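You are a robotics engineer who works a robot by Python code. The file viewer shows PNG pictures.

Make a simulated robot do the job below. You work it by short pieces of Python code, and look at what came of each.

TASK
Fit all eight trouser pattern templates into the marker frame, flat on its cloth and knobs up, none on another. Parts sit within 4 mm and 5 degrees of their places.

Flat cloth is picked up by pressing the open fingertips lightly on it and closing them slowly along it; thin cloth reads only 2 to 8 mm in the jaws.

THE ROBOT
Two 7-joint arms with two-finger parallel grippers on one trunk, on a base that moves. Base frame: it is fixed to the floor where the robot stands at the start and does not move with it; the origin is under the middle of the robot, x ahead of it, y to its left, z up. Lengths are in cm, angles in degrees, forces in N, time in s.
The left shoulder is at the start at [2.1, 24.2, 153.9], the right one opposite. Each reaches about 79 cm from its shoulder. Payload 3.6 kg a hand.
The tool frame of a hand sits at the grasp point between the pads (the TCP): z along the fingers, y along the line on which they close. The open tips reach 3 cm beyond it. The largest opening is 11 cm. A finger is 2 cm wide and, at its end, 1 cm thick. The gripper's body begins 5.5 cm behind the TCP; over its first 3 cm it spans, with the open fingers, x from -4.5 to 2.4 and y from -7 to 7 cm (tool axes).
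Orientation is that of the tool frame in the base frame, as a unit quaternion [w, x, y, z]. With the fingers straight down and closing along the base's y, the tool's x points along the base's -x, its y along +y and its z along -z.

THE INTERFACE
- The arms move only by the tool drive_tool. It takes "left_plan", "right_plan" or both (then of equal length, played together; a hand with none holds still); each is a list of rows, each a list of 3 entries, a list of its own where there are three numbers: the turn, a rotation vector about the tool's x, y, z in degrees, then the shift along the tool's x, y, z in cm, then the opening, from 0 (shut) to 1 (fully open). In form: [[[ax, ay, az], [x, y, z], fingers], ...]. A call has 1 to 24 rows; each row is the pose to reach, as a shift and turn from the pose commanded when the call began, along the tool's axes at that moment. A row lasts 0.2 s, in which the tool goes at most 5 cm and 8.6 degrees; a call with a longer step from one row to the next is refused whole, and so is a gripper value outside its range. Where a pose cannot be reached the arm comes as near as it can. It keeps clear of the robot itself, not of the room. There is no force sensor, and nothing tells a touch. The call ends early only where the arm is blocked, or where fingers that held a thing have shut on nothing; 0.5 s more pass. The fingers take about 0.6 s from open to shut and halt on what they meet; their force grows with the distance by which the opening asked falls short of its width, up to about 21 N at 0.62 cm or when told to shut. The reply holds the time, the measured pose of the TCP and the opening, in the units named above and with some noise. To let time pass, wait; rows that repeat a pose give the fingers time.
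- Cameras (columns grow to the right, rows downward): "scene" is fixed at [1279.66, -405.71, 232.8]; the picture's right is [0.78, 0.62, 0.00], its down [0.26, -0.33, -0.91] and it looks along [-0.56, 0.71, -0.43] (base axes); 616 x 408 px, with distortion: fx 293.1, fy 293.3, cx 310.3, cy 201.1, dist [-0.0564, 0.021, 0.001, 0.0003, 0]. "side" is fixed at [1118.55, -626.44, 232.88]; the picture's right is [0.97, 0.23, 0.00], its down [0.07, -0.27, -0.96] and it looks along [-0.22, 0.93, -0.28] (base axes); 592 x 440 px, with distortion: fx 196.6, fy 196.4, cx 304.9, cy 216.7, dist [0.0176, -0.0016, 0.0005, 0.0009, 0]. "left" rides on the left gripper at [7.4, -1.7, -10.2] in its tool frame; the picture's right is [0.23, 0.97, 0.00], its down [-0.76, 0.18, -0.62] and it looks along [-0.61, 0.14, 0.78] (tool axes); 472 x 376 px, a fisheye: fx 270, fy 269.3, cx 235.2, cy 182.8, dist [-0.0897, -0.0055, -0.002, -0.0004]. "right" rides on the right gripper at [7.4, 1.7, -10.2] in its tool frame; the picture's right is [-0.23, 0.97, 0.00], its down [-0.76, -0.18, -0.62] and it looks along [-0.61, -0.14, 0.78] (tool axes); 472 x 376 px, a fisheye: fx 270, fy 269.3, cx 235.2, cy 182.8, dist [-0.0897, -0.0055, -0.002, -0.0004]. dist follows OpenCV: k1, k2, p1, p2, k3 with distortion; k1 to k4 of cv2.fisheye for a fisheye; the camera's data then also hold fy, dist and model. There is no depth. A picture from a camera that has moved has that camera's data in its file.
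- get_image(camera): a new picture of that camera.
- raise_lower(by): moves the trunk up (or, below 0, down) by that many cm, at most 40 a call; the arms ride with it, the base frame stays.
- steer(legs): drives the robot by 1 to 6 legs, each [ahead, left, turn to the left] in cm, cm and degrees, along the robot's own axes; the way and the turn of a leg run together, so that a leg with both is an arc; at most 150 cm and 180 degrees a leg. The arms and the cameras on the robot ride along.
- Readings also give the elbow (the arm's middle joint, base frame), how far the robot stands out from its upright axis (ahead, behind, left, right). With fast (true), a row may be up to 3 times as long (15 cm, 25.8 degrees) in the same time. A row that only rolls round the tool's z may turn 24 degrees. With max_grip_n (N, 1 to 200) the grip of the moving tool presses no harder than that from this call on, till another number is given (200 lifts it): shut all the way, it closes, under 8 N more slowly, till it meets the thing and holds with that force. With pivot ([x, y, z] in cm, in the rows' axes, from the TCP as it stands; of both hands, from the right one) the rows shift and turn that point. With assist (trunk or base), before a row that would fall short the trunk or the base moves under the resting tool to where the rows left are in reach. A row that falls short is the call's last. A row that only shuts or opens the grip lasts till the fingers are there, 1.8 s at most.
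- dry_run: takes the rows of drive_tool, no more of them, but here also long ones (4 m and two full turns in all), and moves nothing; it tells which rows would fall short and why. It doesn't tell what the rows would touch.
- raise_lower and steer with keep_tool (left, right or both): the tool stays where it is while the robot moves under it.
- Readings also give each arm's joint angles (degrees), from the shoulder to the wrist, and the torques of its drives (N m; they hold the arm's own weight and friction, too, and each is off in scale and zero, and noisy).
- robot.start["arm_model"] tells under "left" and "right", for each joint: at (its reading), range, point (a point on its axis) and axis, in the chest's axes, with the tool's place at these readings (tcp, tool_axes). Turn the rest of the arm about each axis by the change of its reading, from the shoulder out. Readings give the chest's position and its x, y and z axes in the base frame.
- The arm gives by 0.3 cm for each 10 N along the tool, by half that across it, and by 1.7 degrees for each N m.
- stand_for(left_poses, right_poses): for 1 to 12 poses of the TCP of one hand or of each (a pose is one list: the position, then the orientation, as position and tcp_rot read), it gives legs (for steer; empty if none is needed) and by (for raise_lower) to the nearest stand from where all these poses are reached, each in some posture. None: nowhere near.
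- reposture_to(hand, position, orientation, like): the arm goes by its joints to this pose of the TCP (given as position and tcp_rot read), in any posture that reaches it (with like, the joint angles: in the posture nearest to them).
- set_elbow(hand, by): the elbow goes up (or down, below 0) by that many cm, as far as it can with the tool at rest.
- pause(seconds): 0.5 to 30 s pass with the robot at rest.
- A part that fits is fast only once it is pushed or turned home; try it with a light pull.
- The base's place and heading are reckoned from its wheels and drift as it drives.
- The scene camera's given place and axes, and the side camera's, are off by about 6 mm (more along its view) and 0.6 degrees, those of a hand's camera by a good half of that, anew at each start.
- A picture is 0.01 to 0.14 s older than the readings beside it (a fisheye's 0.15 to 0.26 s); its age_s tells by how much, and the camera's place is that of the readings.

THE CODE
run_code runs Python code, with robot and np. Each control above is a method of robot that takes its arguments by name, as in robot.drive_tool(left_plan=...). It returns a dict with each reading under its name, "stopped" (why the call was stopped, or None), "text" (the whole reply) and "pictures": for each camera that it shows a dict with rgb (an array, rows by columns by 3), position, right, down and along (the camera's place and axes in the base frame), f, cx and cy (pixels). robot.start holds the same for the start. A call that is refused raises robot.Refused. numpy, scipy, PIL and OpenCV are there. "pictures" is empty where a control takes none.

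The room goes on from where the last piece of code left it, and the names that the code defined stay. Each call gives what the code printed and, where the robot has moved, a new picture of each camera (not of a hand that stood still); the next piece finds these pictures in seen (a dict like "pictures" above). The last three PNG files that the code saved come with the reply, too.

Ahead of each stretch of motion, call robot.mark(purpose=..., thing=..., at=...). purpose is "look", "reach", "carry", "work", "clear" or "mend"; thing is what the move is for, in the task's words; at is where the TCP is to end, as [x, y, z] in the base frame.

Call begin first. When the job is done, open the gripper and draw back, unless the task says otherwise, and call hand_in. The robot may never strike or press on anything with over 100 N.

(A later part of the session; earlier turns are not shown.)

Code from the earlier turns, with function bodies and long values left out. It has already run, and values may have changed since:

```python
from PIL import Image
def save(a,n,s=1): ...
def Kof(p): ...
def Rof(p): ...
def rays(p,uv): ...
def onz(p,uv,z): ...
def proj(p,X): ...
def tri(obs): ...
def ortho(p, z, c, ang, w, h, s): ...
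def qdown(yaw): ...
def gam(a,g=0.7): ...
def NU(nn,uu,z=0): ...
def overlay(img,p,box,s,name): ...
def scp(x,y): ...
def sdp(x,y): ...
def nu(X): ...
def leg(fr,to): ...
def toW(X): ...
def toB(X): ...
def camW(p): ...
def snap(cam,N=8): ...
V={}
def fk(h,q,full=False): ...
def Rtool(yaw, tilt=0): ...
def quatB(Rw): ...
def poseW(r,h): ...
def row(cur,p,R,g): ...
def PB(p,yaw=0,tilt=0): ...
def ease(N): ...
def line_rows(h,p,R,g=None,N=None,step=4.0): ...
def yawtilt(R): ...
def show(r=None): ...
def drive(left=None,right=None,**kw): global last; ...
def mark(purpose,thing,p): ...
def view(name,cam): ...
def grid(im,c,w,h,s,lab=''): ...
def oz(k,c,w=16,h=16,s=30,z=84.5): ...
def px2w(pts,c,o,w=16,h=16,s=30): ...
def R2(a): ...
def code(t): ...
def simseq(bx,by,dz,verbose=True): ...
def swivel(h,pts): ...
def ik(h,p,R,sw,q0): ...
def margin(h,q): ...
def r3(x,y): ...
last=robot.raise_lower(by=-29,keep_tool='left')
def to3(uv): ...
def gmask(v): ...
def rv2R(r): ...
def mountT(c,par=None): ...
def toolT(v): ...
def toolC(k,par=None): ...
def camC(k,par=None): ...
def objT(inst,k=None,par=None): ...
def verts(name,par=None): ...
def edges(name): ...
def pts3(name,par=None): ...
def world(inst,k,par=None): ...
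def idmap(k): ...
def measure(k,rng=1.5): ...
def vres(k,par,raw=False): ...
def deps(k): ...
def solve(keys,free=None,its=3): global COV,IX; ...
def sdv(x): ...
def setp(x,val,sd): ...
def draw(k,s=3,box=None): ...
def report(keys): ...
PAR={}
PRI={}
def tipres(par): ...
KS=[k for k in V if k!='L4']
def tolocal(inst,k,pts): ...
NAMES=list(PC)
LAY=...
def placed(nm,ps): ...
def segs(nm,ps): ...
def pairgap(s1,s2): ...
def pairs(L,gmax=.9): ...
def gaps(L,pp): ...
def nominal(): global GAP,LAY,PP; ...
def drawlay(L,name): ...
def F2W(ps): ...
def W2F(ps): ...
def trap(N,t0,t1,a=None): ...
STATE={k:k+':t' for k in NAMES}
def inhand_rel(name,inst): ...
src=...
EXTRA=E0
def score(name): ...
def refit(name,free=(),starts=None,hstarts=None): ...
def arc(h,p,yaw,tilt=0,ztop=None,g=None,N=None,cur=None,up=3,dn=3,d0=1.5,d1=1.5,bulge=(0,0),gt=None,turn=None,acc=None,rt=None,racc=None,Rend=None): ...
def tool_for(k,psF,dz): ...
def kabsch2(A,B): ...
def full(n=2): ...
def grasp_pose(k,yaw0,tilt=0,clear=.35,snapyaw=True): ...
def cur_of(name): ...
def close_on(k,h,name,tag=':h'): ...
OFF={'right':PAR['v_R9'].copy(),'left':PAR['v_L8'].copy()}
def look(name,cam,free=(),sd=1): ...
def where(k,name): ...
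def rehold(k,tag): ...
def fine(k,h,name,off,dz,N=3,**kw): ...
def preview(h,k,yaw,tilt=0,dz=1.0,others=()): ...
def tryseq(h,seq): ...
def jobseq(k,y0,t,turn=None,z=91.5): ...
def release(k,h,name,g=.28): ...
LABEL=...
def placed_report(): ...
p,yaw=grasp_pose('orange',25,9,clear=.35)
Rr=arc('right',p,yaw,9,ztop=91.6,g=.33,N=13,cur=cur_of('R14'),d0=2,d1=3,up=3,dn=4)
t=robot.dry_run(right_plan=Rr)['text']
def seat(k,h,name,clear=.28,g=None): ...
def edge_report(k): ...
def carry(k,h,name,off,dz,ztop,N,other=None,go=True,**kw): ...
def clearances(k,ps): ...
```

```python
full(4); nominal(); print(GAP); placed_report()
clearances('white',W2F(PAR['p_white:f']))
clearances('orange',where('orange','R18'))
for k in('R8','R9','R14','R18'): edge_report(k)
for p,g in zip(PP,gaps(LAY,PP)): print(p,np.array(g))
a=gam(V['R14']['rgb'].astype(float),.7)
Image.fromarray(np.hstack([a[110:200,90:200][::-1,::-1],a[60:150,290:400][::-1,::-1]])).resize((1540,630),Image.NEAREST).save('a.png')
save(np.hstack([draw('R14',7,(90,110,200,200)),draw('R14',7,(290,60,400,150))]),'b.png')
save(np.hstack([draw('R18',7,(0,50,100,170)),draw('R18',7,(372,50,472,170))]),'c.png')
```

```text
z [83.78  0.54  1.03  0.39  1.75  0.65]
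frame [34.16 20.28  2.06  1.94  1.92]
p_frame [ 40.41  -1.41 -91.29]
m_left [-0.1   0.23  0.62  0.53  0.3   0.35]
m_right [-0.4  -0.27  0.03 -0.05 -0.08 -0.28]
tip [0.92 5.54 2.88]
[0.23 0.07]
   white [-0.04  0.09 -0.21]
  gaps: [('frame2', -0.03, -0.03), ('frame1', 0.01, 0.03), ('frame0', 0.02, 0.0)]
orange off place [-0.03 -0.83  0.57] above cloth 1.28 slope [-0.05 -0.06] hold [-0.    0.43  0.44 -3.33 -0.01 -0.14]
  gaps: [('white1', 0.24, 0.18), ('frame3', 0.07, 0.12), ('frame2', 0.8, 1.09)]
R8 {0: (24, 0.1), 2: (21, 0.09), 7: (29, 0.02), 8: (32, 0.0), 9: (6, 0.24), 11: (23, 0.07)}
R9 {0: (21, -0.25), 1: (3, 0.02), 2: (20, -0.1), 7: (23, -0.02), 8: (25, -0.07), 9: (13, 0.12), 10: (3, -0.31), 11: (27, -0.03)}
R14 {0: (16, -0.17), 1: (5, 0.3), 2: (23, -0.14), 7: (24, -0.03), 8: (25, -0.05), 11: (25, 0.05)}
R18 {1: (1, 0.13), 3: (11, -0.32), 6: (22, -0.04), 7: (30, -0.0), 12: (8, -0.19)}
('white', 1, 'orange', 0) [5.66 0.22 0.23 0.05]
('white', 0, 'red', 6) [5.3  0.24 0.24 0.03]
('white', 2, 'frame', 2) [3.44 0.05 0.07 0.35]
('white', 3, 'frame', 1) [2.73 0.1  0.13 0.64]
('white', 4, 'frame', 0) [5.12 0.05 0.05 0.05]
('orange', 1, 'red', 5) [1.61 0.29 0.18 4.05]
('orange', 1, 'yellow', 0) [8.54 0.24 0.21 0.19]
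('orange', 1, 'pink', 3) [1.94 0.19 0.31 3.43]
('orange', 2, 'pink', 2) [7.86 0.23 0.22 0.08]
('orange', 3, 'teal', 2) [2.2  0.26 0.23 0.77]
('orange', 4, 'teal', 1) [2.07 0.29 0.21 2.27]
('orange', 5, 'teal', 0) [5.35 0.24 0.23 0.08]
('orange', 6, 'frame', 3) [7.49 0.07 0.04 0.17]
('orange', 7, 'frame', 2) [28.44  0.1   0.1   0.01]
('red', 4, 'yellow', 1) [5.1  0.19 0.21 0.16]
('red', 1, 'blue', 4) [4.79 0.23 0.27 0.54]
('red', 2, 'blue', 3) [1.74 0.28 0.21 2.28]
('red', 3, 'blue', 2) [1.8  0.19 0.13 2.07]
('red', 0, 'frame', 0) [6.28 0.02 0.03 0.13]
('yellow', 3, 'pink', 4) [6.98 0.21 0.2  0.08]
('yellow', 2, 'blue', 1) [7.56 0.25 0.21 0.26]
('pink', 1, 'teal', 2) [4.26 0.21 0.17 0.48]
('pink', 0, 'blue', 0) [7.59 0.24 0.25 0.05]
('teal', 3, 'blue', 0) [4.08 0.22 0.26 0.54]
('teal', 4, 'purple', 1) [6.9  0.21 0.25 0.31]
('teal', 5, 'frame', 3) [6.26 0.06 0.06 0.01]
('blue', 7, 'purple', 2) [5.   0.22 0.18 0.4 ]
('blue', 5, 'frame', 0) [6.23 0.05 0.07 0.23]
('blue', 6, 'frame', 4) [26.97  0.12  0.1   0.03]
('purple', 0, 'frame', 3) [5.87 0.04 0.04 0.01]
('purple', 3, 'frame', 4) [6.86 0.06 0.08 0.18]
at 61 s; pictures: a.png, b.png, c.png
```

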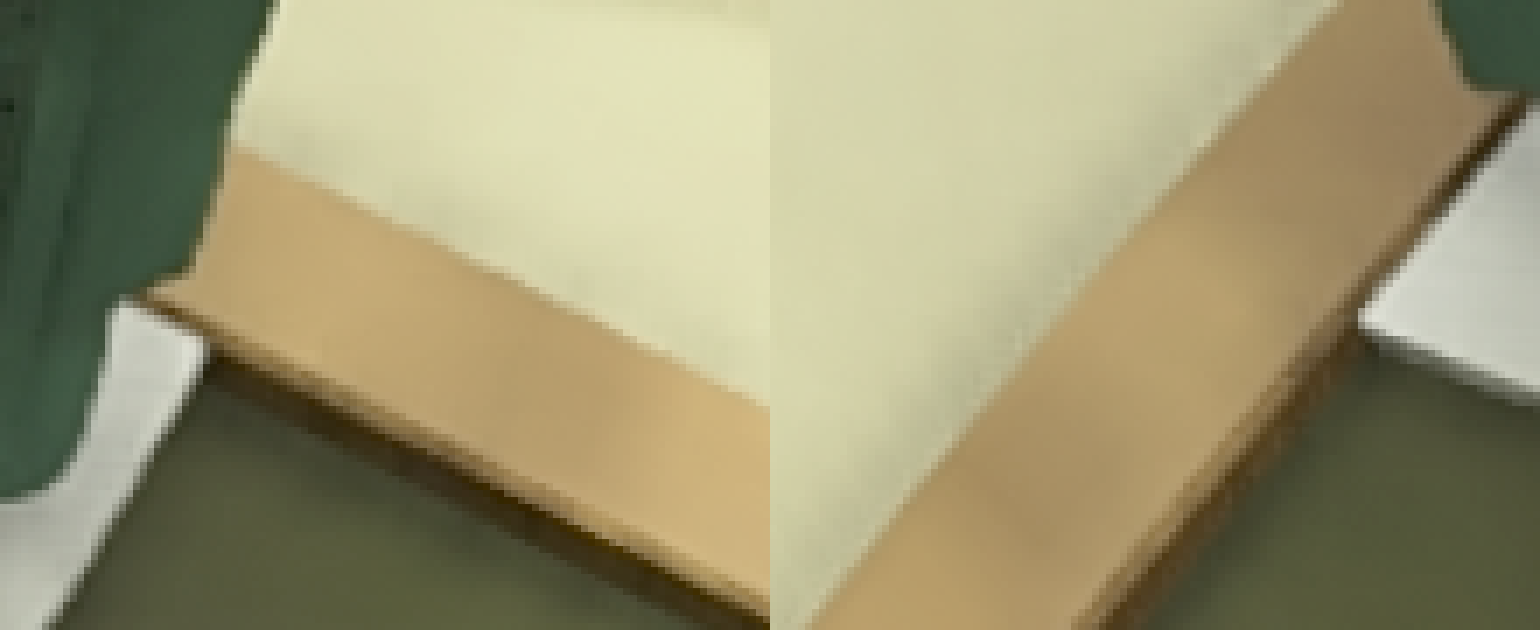

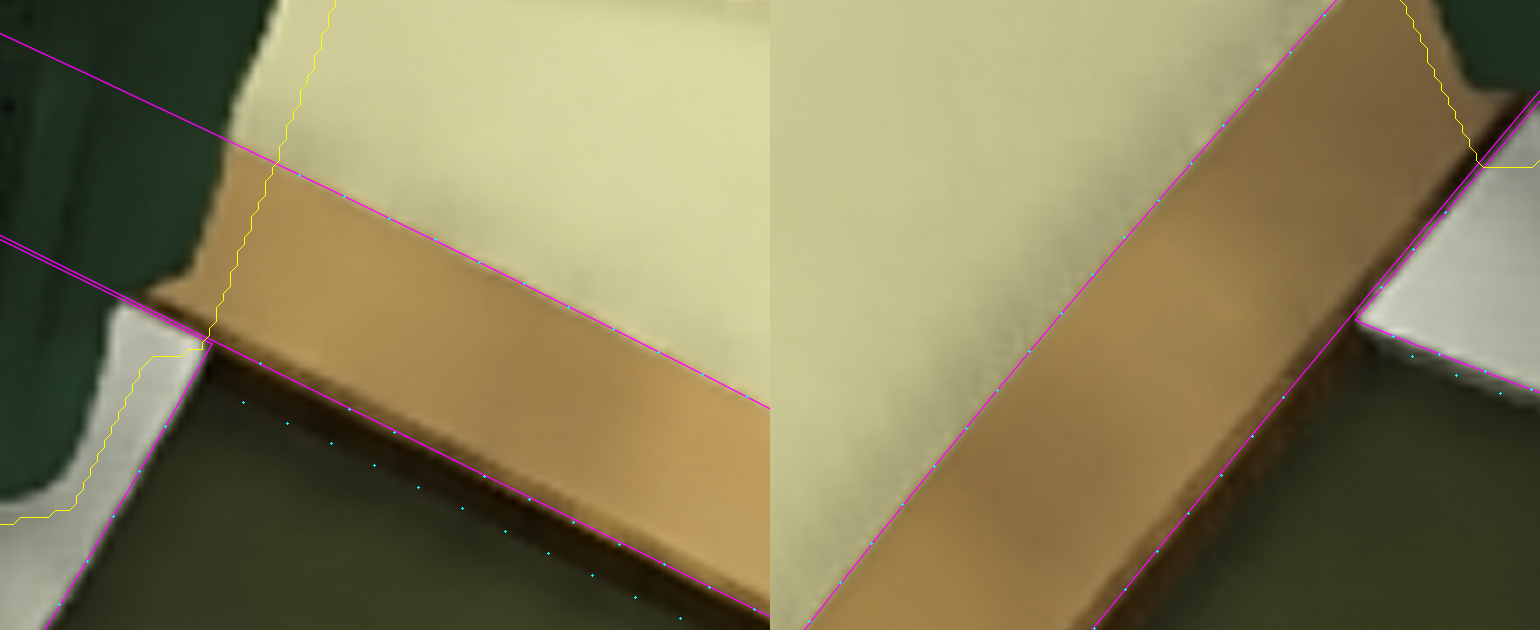

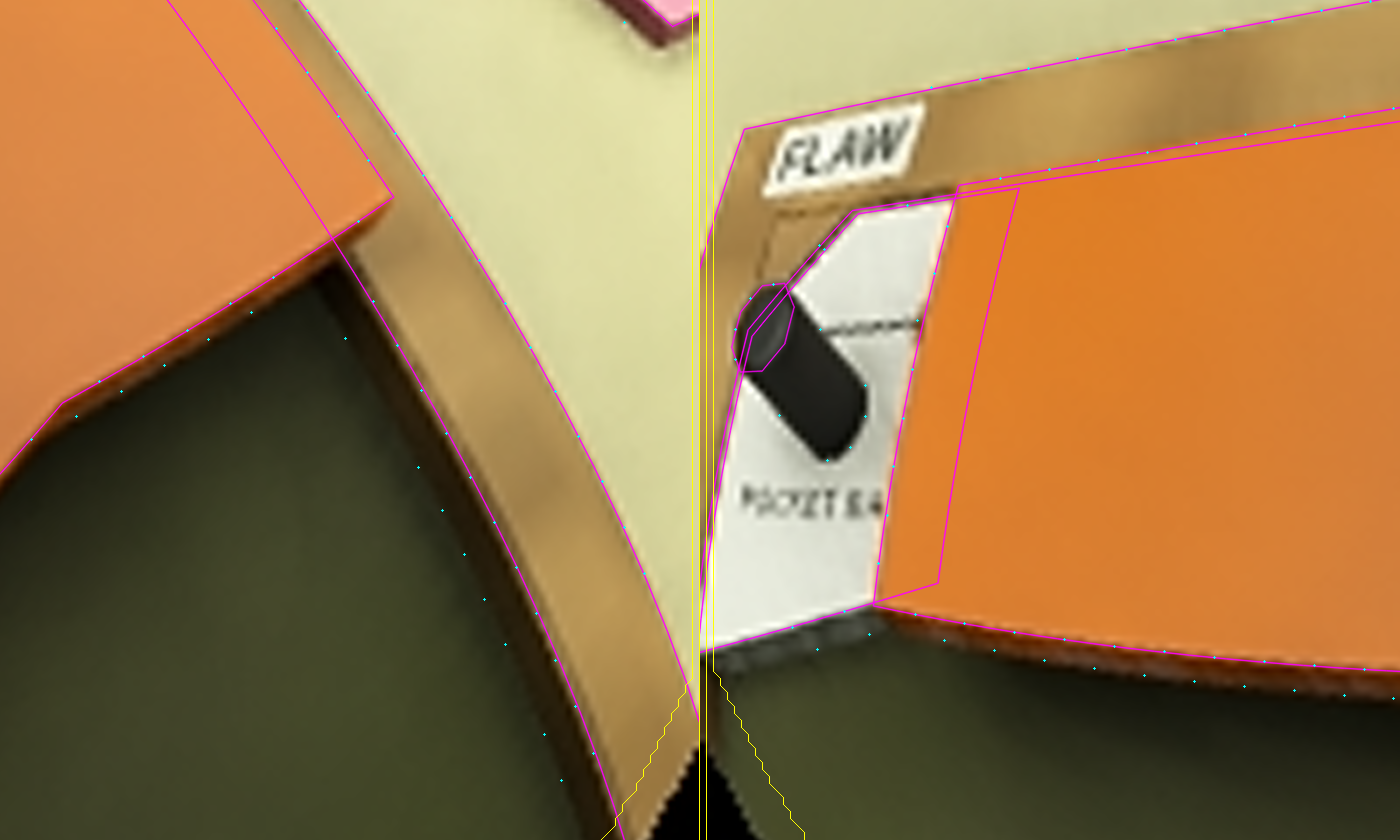

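```python
fine('orange','right','R18',[-.06,-.45,0],0.2,N=4)
rehold('orange',':h3'); look('R19','right',['orange:h3']); clearances('orange',where('orange','R19')); print(last['right_joint torques'],V['R18']['r']['right_joint torques']); save(draw('R19'),'a.png')
```

```text
t 62.0 stopped None chest [  9.54  -0.45 125.04] [ 1.   -0.01 -0.1 ] travel [-36.3, 40.0] out [42.8, 30.3, 61.7, 35.4] base [ 6.68 -0.53] 142.9
left [33.87 46.68 94.61] [49.43  0.22 -0.14] w 3.71 q [33.3, 103.1, -60.0, 123.1, 100.4, -67.1, 94.1] elbow [ 11.19  54.75 129.65]
right [45.36 -5.36 88.17] [-2.03  9.26 -0.39] w 1.31 q [36.6, 13.2, -57.0, 106.3, 77.0, -135.7, 114.4] elbow [ 28.65 -29.6   99.46]
{"right joints allow a turn about the tool's z of": [80.0, -290.0]}
R19 273 rms 0.22 med 0.06 [ 0.28 -0.06 -0.17  0.19  0.    0.37]
orange off place [-0.04 -0.45  0.13] above cloth 0.02 slope [-0.03 -0.18] hold [-0.    0.43  0.46 -3.32 -0.04 -0.1 ]
  gaps: [('white1', 0.22, 0.2), ('frame3', 0.1, 0.1), ('frame2', 0.52, 0.59)]
[10.95, -1.49, 2.83, 4.6, -0.18, -0.21, -0.01] [11.43, -2.33, 3.65, 5.62, -0.28, -0.11, -0.04]
at 62 s; pictures: scene, right, side, a.png
```

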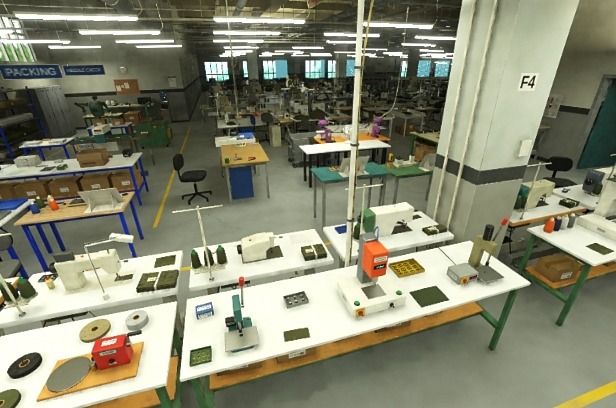

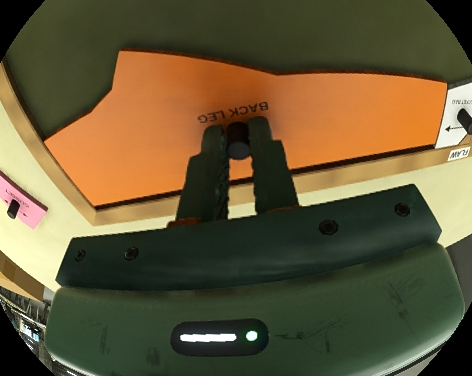

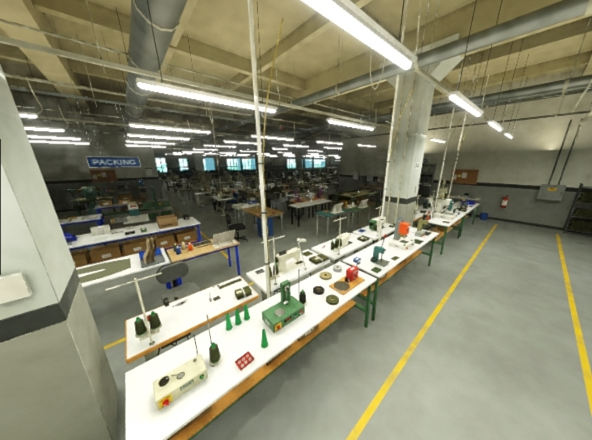

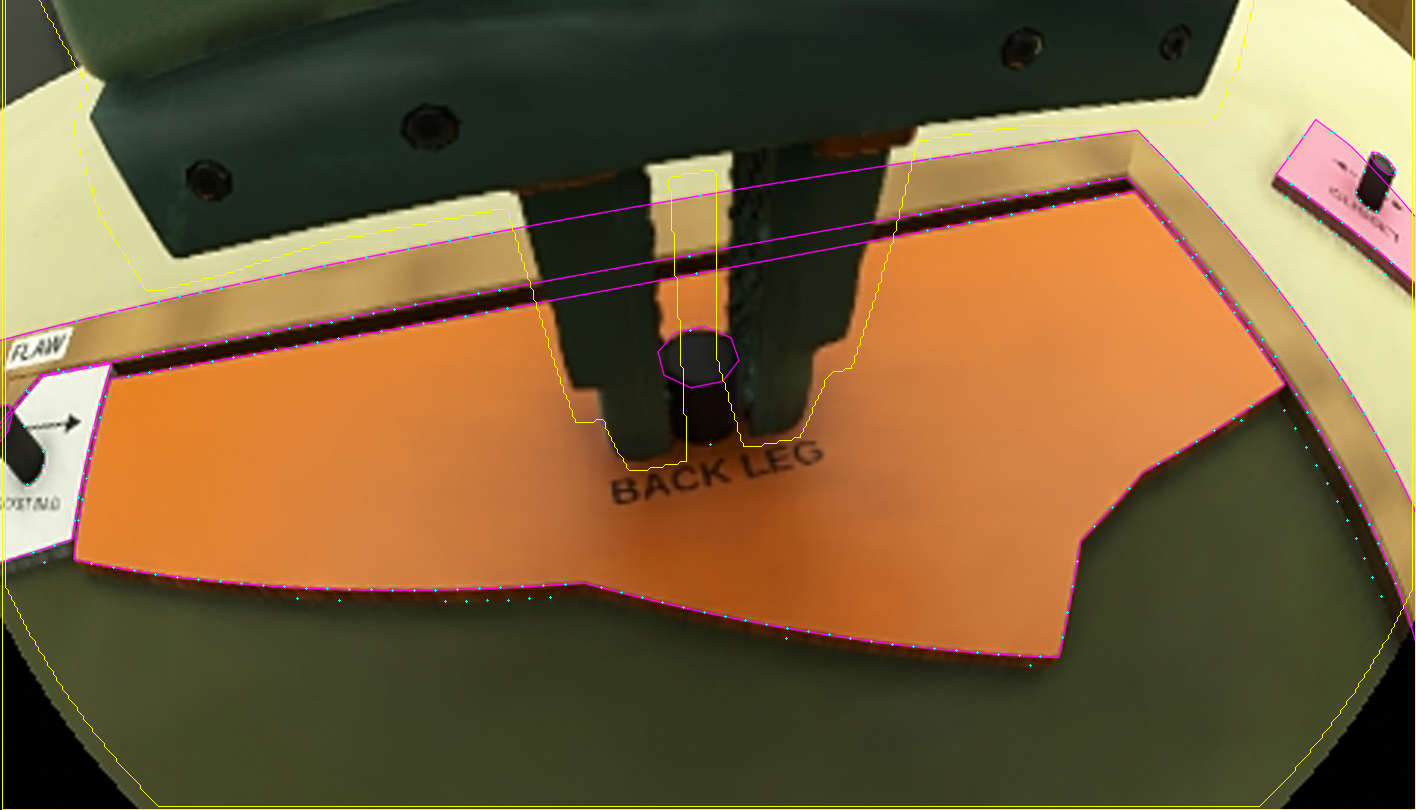

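```python
fine('orange','right','R19',[.0,.2,0],0.03,N=3)
look('R20','right',['orange:h3','white:f']); clearances('orange',where('orange','R20')); print(last['right_joint torques']); placed_report(); KS.remove('R20'); save(draw('R20'),'a.png')
p0=cur_of('R20')[0]
for y0,t in((6.5,0),(6.5,6),(15,6)):
    print(y0,t,tryseq('right',[((*p0[:2],91),-2,9)]+jobseq('blue',y0,t)))
```

```text
t 62.8 stopped None chest [  9.56  -0.44 125.03] [ 1.   -0.01 -0.1 ] travel [-36.3, 40.0] out [43.3, 30.3, 61.7, 35.3] base [ 6.68 -0.53] 142.9
left [33.89 46.67 94.6 ] [49.43  0.22 -0.14] w 3.71 q [33.3, 103.0, -60.0, 123.1, 100.4, -67.1, 94.1] elbow [ 11.19  54.75 129.65]
right [45.9  -5.29 88.16] [-2.02  9.48 -0.31] w 1.31 q [37.0, 13.0, -56.9, 105.5, 76.3, -134.9, 113.4] elbow [ 28.79 -29.48  98.99]
{"right joints allow a turn about the tool's z of": [80.0, -290.0]}
R20 269 rms 0.31 med 0.10 [0.18 0.04 0.02 0.15 0.04 0.22]
orange off place [-0.2 -0.1  0.4] above cloth 0.15 slope [-0.17  0.02] hold [-0.01  0.43  0.85 -3.32 -0.23  0.12]
  gaps: [('white1', 0.37, 0.34), ('frame3', 0.24, 0.27), ('frame2', 0.11, 0.31)]
[11.54, -0.72, 3.7, 4.82, -0.52, -0.32, -0.14]
   white [-0.34 -0.06  0.02]
6.5 0 right hand would fall short: row 6, 7, 8 (row 6: joint 3, 7 at its end (1 is at the shoulder); short by 10.6 cm and 123.0 degrees; another posture of the arm reaches the last pose; with assist the robot looks for a place from which the rows are in reach)
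6.5 6 right hand would fall short: row 6, 7, 8 (row 6: joint 3, 7 at its end (1 is at the shoulder); short by 10.2 cm and 120.0 degrees; another posture of the arm reaches the last pose; with assist the robot looks for a place from which the rows are in reach)
15 6 right hand would fall short: row 6, 7, 8 (row 6: joint 3, 7 at its end (1 is at the shoulder); short by 9.5 cm and 112.0 degrees; another posture of the arm reaches the last pose; with assist the robot looks for a place from which the rows are in reach)
at 63 s; pictures: scene, right, side, a.png
```

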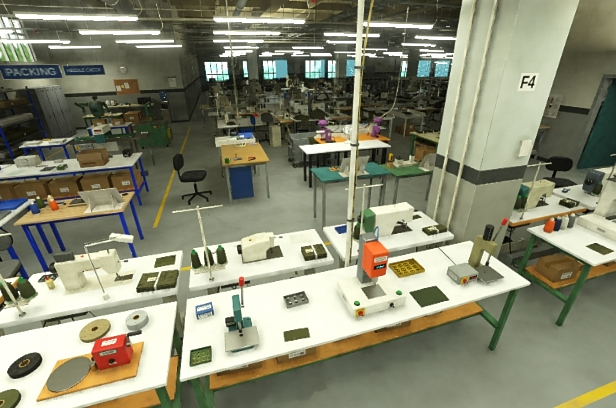

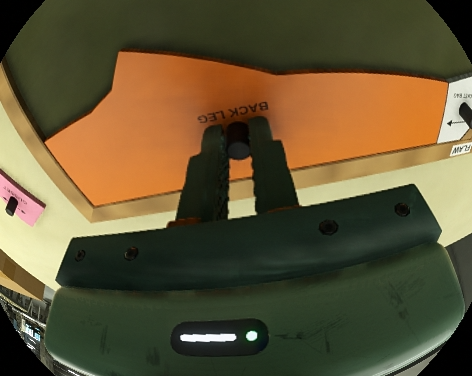

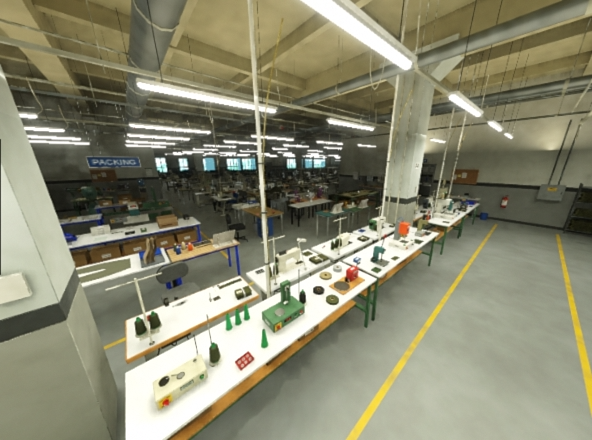

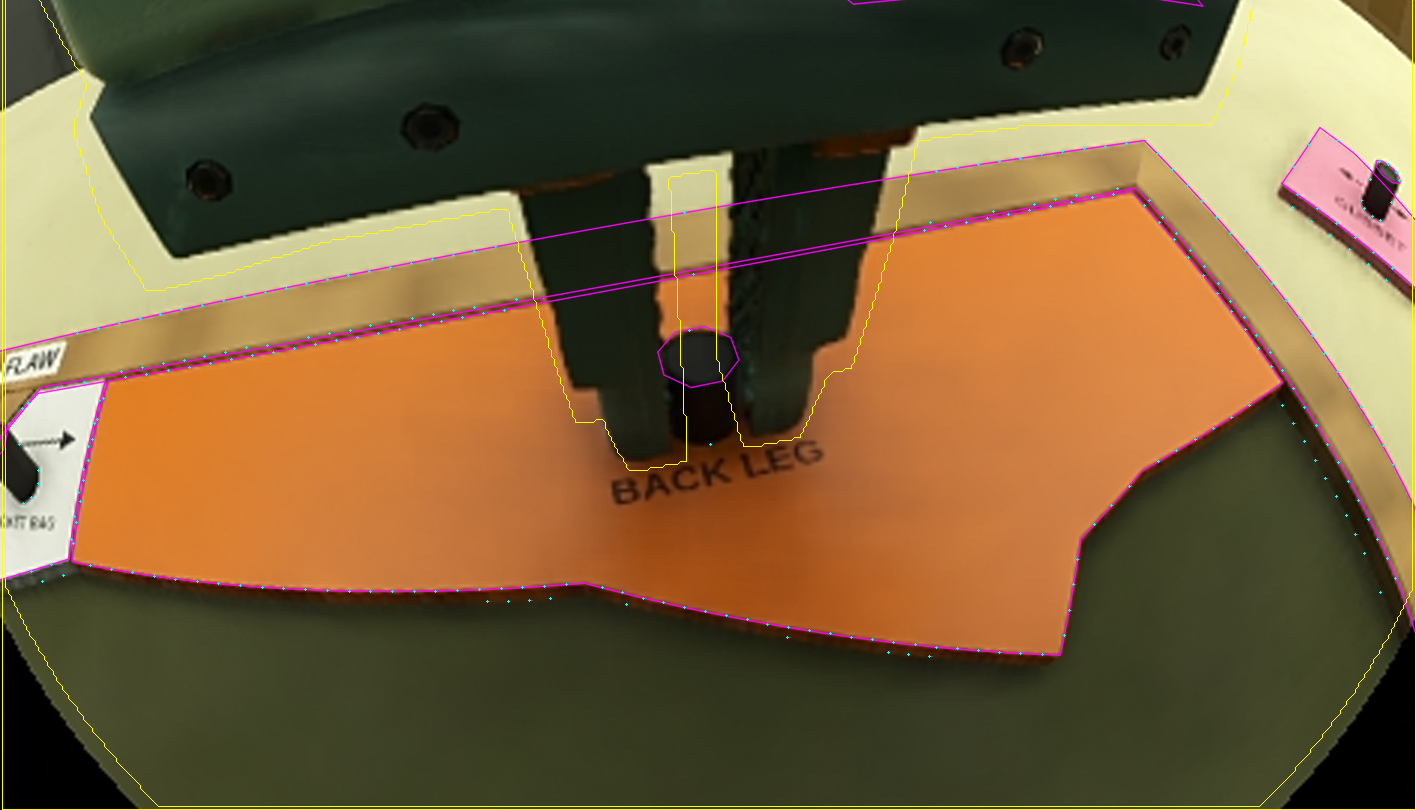

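```python
src=src.replace("if f and f[1]<.6:\n                    ex=","if f and f[1]<.6 and not (inst=='frame' and w>-.3):\n                    ex=")
E0=EXTRA; exec(src); EXTRA=E0
PAR['p_white:f']=F2W(LAY['white']+[-.04,.09,-.2]); PAR['p_orange:h3']=PAR['p_orange:h2'].copy()
PRI['frame']=(np.array([34.3,20.3,2.0,2.0,2.0]),np.array([.3,.3,.05,.1,.1]))
full(4); nominal(); print(GAP); placed_report(); clearances('white',W2F(PAR['p_white:f']))
clearances('orange',where('orange','R19'))
rehold('orange',':h4'); V['R20']['inst']=[i for i in STATE.values()]; PAR['v_R20']=PAR['v_R19'].copy()
refit('R20',['orange:h4']); clearances('orange',where('orange','R20'))
save(ortho(camC('R20'),84.7,(46.5,-3),-1.3,40,14,37),'a.png')
for k in('L0','R1','R8','R14','R19','R20'): edge_report(k)
```

```text
z [83.81  0.54  1.04  0.36  1.76  0.65]
frame [34.21 20.31  2.03  2.03  1.99]
p_frame [ 40.41  -1.41 -91.3 ]
m_left [-0.09  0.22  0.58  0.49  0.33  0.34]
m_right [-0.38 -0.26  0.01 -0.05 -0.12 -0.29]
tip [0.92 5.55 2.87]
[0.21 0.09]
   white [-0.05  0.13 -0.18]
  gaps: [('frame2', -0.03, -0.03), ('frame1', -0.04, -0.01), ('frame0', 0.03, 0.02)]
orange off place [-0.02 -0.45  0.12] above cloth 0.04 slope [-0.03 -0.08] hold [-0.    0.41  0.48 -3.3  -0.04 -0.09]
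  gaps: [('white1', 0.24, 0.22), ('frame3', 0.1, 0.09), ('frame2', 0.54, 0.61)]
R20 226 rms 0.11 med 0.05 [ 0.36 -0.08 -0.11 -0.02  0.13 -0.04]
orange off place [-0.06  0.09  0.16] above cloth 0.04 slope [-0.02 -0.02] hold [-0.01  0.41  0.88 -3.3  -0.19  0.15]
  gaps: [('white1', 0.2, 0.17), ('frame3', 0.14, 0.14), ('frame2', -0.01, 0.08)]
L0 {4: (32, 0.04), 6: (9, 0.01), 7: (25, 0.03), 8: (8, 0.03)}
R1 {3: (16, -0.0), 7: (11, 0.02), 8: (11, -0.04), 10: (1, -0.11)}
R8 {7: (29, -0.0), 8: (31, 0.0), 9: (3, 0.06), 11: (23, 0.06)}
R14 {7: (24, 0.01), 8: (25, 0.01), 11: (24, 0.03)}
R19 {6: (20, -0.03), 7: (30, 0.01), 12: (11, -0.16)}
R20 {6: (19, -0.04), 7: (33, -0.0), 12: (10, -0.14)}
at 63 s; pictures: a.png
```

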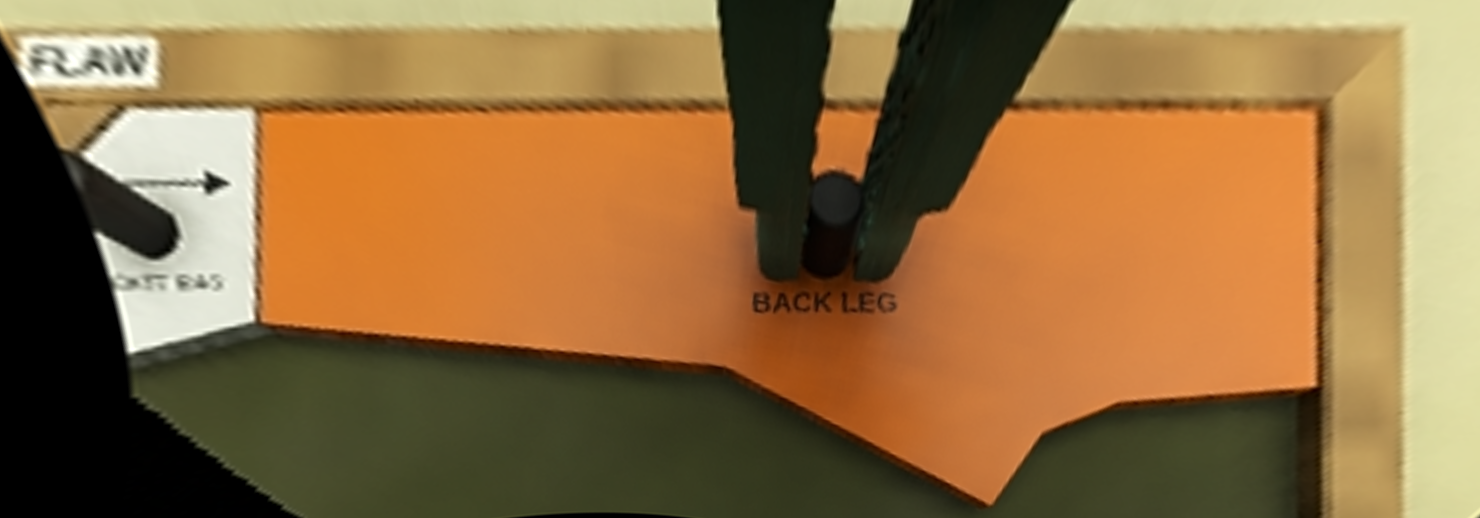

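```python
def unwrap(rows):
    prev=np.zeros(3)
    for r_ in rows:
        v=np.array(r_[0]); a=np.linalg.norm(v)
        if a>1e-6:
            v=min([v,v-360*v/a],key=lambda x:np.linalg.norm(x-prev))
        r_[0]=[float(x) for x in v]; prev=v
    return rows
def tryseq(h,seq):
    cur=poseW(last,h); o=np.r_[OFF[h][:2],0]
    return robot.dry_run(**{h+'_plan':unwrap([row(cur,np.array(p)-o,Rtool(y,t),.2) for p,y,t in seq])})['text'][:330]
release('orange','right','R20')
look('R21','right',['orange:f']); placed_report(); print(inhand_rel('R21','orange:f'))
for y0,t in((6.5,0),(6.5,6)):
    print(y0,t,tryseq('right',[((*p0[:2],91),-2,9)]+jobseq('blue',y0,t)))
```

```text
t 63.5 stopped None chest [  9.57  -0.44 125.03] [ 1.   -0.01 -0.1 ] travel [-36.3, 40.0] out [43.4, 30.3, 61.7, 35.3] base [ 6.68 -0.53] 142.9
left [33.9  46.69 94.59] [49.43  0.22 -0.14] w 3.71 q [33.3, 103.0, -60.0, 123.1, 100.4, -67.1, 94.1] elbow [ 11.19  54.75 129.65]
right [45.96 -5.27 88.07] [-2.03  9.37 -0.35] w 3.07 q [37.1, 13.0, -56.7, 105.3, 76.4, -134.7, 113.0] elbow [ 28.74 -29.28  99.18]
{"right joints allow a turn about the tool's z of": [80.0, -290.0]}
R21 229 rms 0.17 med 0.06 [ 0.36 -0.16 -0.17  0.    0.04 -0.15]
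   white [-0.05  0.13 -0.18]
   orange [-0.19  0.19  0.01]
(array([0.18, 0.2 , 3.32]), np.float64(0.7887024808464957))
6.5 0 every row is in reach
6.5 6 every row is in reach
at 63 s; pictures: scene, right, side
```

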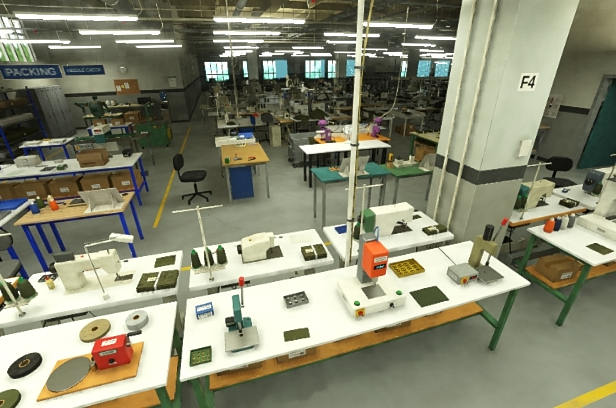

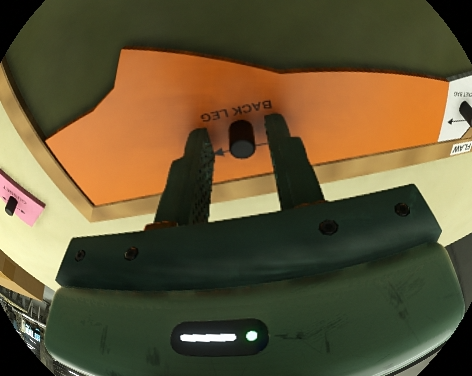

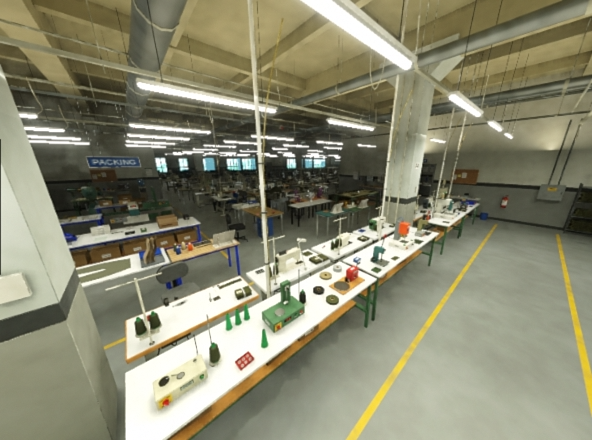

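```python
KS.append('R20'); full(3); placed_report(); clearances('orange',W2F(PAR['p_orange:f'])); report(KS[-4:]); print(cur_of('R20')[0],cur_of('R21')[0])
save(np.vstack([ortho(camC(k),84.7,(46.5,-3),-1.3,40,14,37) for k in('R20','R21')]),'b.png')
def reach(k,h,name,y0,tilt,N,ztop=91.6,clear=.25,other=None,snapyaw=True,**kw):
    p,yaw=grasp_pose(k,y0,tilt,clear=clear,snapyaw=snapyaw); a=dict(d0=2,d1=3,up=3,dn=4); a.update(kw)
    rows=unwrap(arc(h,p,yaw,tilt,ztop=ztop,g=.3,N=N,cur=cur_of(name),**a)); a={h:rows}
    if other: a['left' if h=='right' else 'right']=other+[other[-1]]*(N-len(other))
    t=robot.dry_run(**{x+'_plan':y for x,y in a.items()})['text']; print(t[:300])
    if not t.startswith('every'): return False
    mark('reach',LABEL[k],p); drive(**a); return True
if reach('blue','right','R21',6.5,5,15):
    look('R22','right'); print(inhand_rel('R22','blue:t')); save(draw('R22'),'a.png')
```

```text
z [83.83  0.54  1.04  0.37  1.75  0.65]
frame [34.18 20.3   2.05  2.01  1.99]
p_frame [ 40.39  -1.42 -91.29]
m_left [-0.07  0.21  0.57  0.49  0.31  0.33]
m_right [-0.37 -0.26  0.   -0.05 -0.12 -0.28]
tip [0.92 5.56 2.88]
   white [-0.04  0.13 -0.17]
   orange [-0.2   0.17  0.02]
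  gaps: [('white1', 0.02, 0.0), ('frame3', 0.26, 0.24), ('frame2', -0.07, -0.05)]
R18 261 rms 0.11 med 0.05 [ 0.44 -0.13  0.11  0.11 -0.03  0.47]
R19 224 rms 0.10 med 0.04 [ 0.26 -0.1  -0.16  0.2  -0.11  0.39]
R21 232 rms 0.11 med 0.04 [ 0.32 -0.16 -0.14  0.04  0.01 -0.1 ]
R20 225 rms 0.10 med 0.05 [ 0.36 -0.09 -0.1  -0.01  0.12 -0.  ]
[46.14 -5.27 88.06] [46.27 -5.33 88.04]
every row is in reach
t 67.0 stopped None chest [  9.6   -0.45 125.03] [ 1.   -0.01 -0.1 ] travel [-36.3, 40.0] out [65.2, 30.3, 61.7, 40.2] base [ 6.68 -0.53] 142.9
left [33.92 46.68 94.6 ] [49.43  0.22 -0.14] w 3.71 q [33.3, 103.1, -60.0, 123.1, 100.4, -67.1, 94.1] elbow [ 11.19  54.75 129.65]
right [ 66.92 -29.56  87.75] [ 6.38  4.96 -0.32] w 3.42 q [58.4, 19.7, -37.0, 48.8, 71.6, -103.6, 37.7] elbow [ 36.76 -33.51 108.66]
{"right joints allow a turn about the tool's z of": [140.0, -210.0]}
R22 153 rms 0.22 med 0.17 [ 0.42 -0.08  0.06 -0.11  0.9   0.05]
(array([0.12, 0.02, 3.44]), np.float64(0.17945286524735593))
at 67 s; pictures: scene, right, side, b.png, a.png
```

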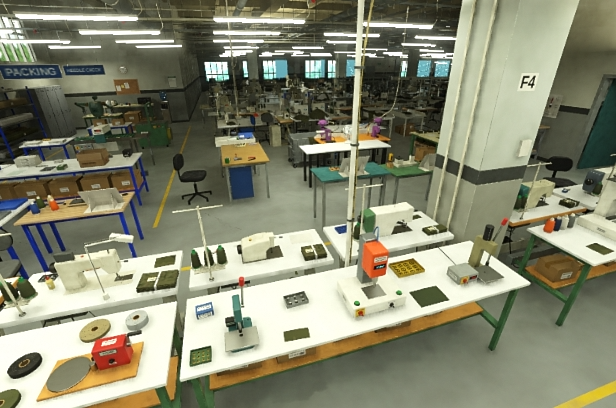

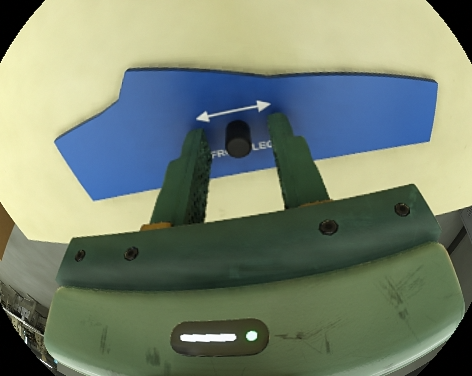

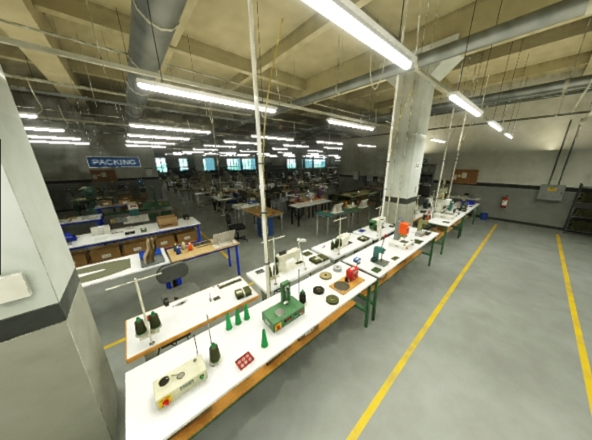

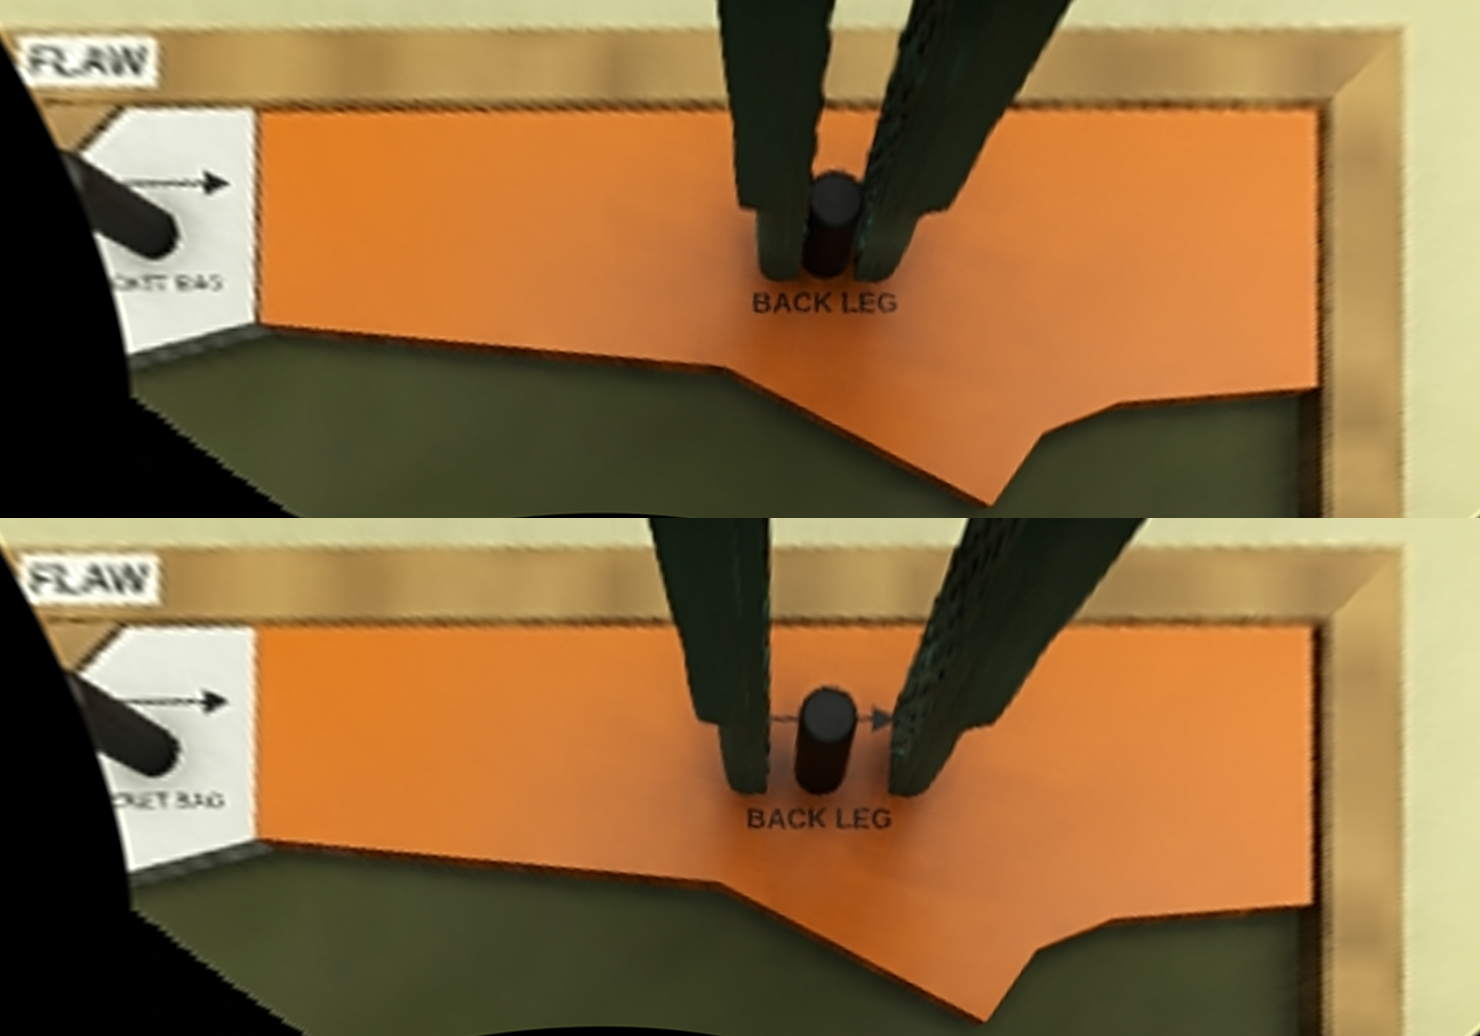

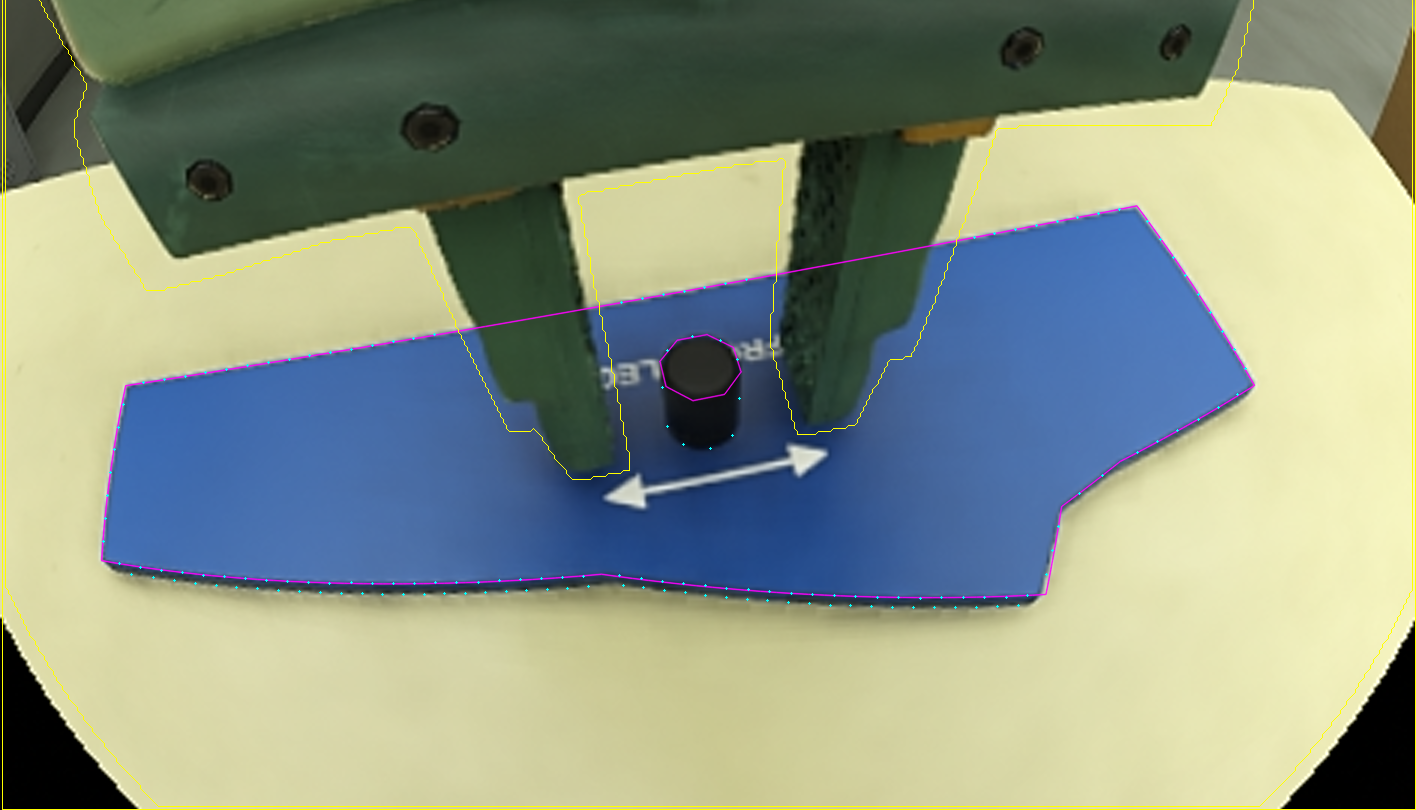

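```python
for k in ('L0','R0','L1','R1','L2','R2','R3'): V[k]['wt']=2.5
KS.remove('R20'); KS.remove('R13')
for k in NAMES: setp('s_'+k,PAR['s_'+k],.15)
for rng in(2.5,2.0): measure('R22',rng); solve(KS,its=2)
full(3); nominal(); print(GAP); placed_report(); report(['R22']); rel=inhand_rel('R22','blue:t'); print(rel); OFF['right']=PAR['v_R22'].copy()
clearances('orange',W2F(PAR['p_orange:f'])); clearances('white',W2F(PAR['p_white:f']))
save(draw('R22'),'a.png')
```

```text
z [83.81  0.54  1.04  0.37  1.76  0.66]
frame [34.2  20.32  2.05  1.99  1.99]
p_frame [ 40.38  -1.42 -91.28]
m_left [-0.08  0.21  0.56  0.48  0.32  0.33]
m_right [-0.38 -0.27 -0.   -0.05 -0.12 -0.3 ]
tip [0.92 5.56 2.86]
[0.2  0.08]
   white [-0.03  0.13 -0.29]
   orange [-0.2   0.16  0.04]
R22 152 rms 0.09 med 0.07 [ 0.33 -0.07  0.02  0.   -0.06  0.04]
(array([0.14, 0.02, 3.42]), np.float64(0.19555868907700358))
  gaps: [('white1', 0.01, -0.01), ('frame3', 0.25, 0.24), ('frame2', -0.07, -0.05)]
  gaps: [('orange0', 0.01, -0.01), ('frame2', -0.03, -0.02), ('frame1', -0.02, -0.0), ('frame0', 0.02, 0.02)]
at 67 s; pictures: a.png
```

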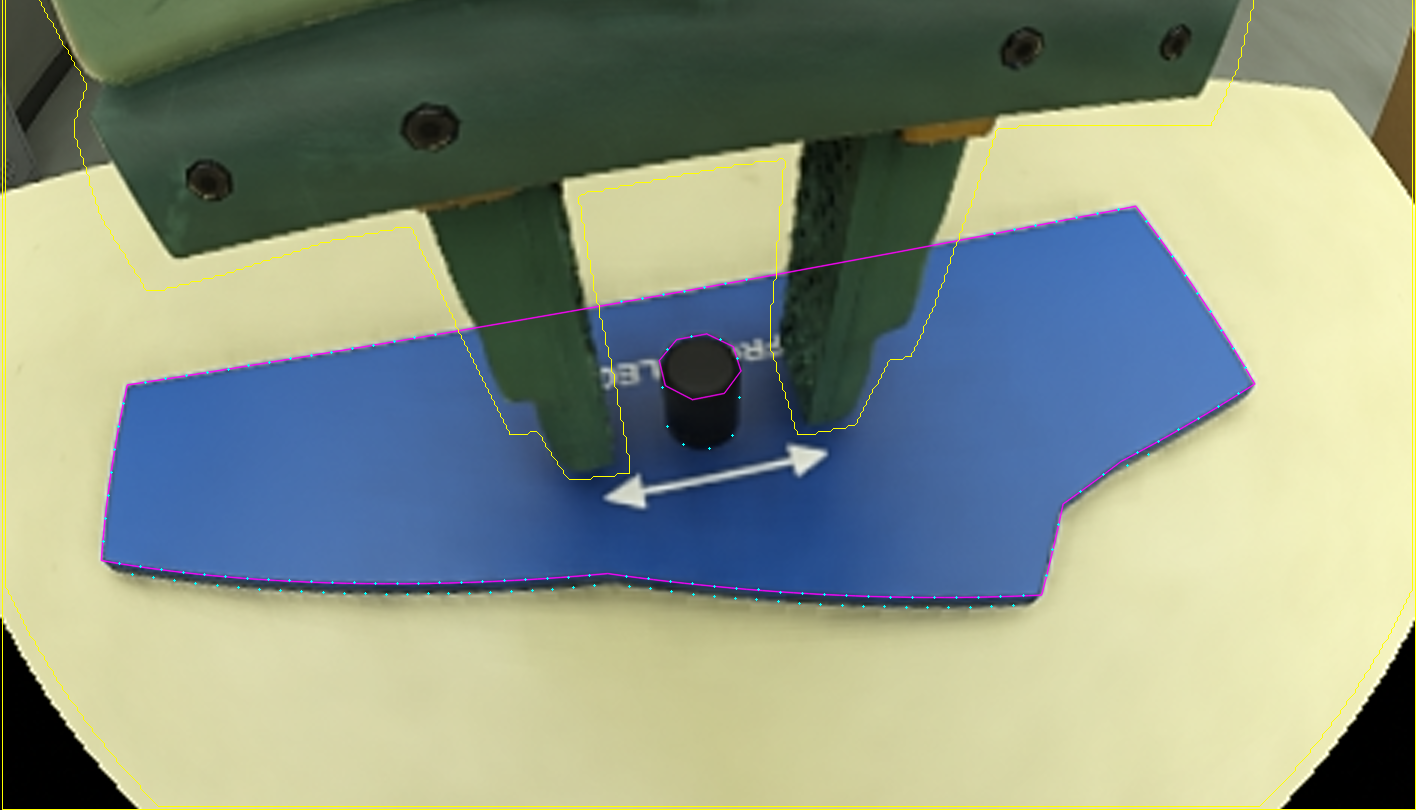

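```python
def carry(k,h,name,off,dz,ztop,N,other=None,go=True,fast=False,**kw):
    pT,RT=tool_for(k,LAY[k]+np.array(off),dz); rows=unwrap(arc(h,pT,0,Rend=RT,ztop=ztop,N=N,cur=cur_of(name),**kw)); a={h:rows}
    if other: a['left' if h=='right' else 'right']=other+[other[-1]]*(N-len(other))
    t=robot.dry_run(**{x+'_plan':y for x,y in a.items()})['text']; print(t[:300])
    if not t.startswith('every') or not go: return False
    mark('carry',LABEL[k],tool_for(k,LAY[k],0)[0]); drive(**a); return last['stopped'] is None
close_on('blue','right','R22')
look('R23','right',['blue:h'],sd=.5); KS.remove('R23'); where('blue','R23')
if last['stopped'] is None and 1.1<last['right_gripper_width']<1.4:
    if carry('blue','right','R22',[.7,.7,0],1.4,92.0,24,turn=172,rt=(1.3,24),racc=2,d1=2.5,acc=6):
        rehold('blue',':h2'); look('R24','right',['blue:h2']); clearances('blue',where('blue','R24')); save(draw('R24'),'a.png')
```

```text
t 67.5 stopped None chest [  9.61  -0.46 125.03] [ 1.   -0.01 -0.1 ] travel [-36.3, 40.0] out [65.2, 30.3, 61.7, 40.2] base [ 6.68 -0.53] 142.9
left [33.93 46.68 94.59] [49.43  0.22 -0.14] w 3.71 q [33.3, 103.1, -60.0, 123.1, 100.4, -67.1, 94.1] elbow [ 11.19  54.75 129.65]
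right [ 66.97 -29.55  87.78] [ 6.85  5.07 -0.31] w 1.29 q [58.5, 19.7, -37.0, 48.7, 71.7, -103.6, 37.1] elbow [ 36.59 -33.52 108.69]
{"right joints allow a turn about the tool's z of": [140.0, -210.0]}
R23 147 rms 0.09 med 0.06 [ 0.33 -0.07  0.   -0.   -0.   -0.  ]
blue off place [  31.91   34.42 -172.25] above cloth -0.16 slope [-0.03 -0.04] hold [-0.   -0.12 -0.43 -3.35 -0.05  0.04]
every row is in reach
t 72.7 stopped None chest [  9.6   -0.44 125.04] [ 1.   -0.01 -0.1 ] travel [-36.3, 40.0] out [39.1, 30.3, 61.7, 31.6] base [ 6.68 -0.53] 142.9
left [33.92 46.69 94.59] [49.43  0.22 -0.14] w 3.71 q [33.3, 103.0, -60.0, 123.1, 100.4, -67.1, 94.1] elbow [ 11.19  54.75 129.65]
right [34.32  2.3  89.25] [179.07   4.79  -0.54] w 1.29 q [45.2, 7.1, -75.0, 108.7, 100.4, -138.4, -38.6] elbow [ 32.14 -25.76 101.16]
{"right joints allow a turn about the tool's z of": [210.0, -140.0]}
R24 197 rms 0.19 med 0.08 [ 0.52 -0.22  0.31 -0.23  0.18 -0.36]
blue off place [ 0.85  0.87 -0.28] above cloth 1.60 slope [ 0.02 -0.37] hold [-0.01 -0.12 -0.4  -3.36 -0.38  0.08]
  gaps: [('frame0', 0.96, 0.93), ('frame4', 1.04, 0.9)]
at 73 s; pictures: scene, right, side, a.png
```

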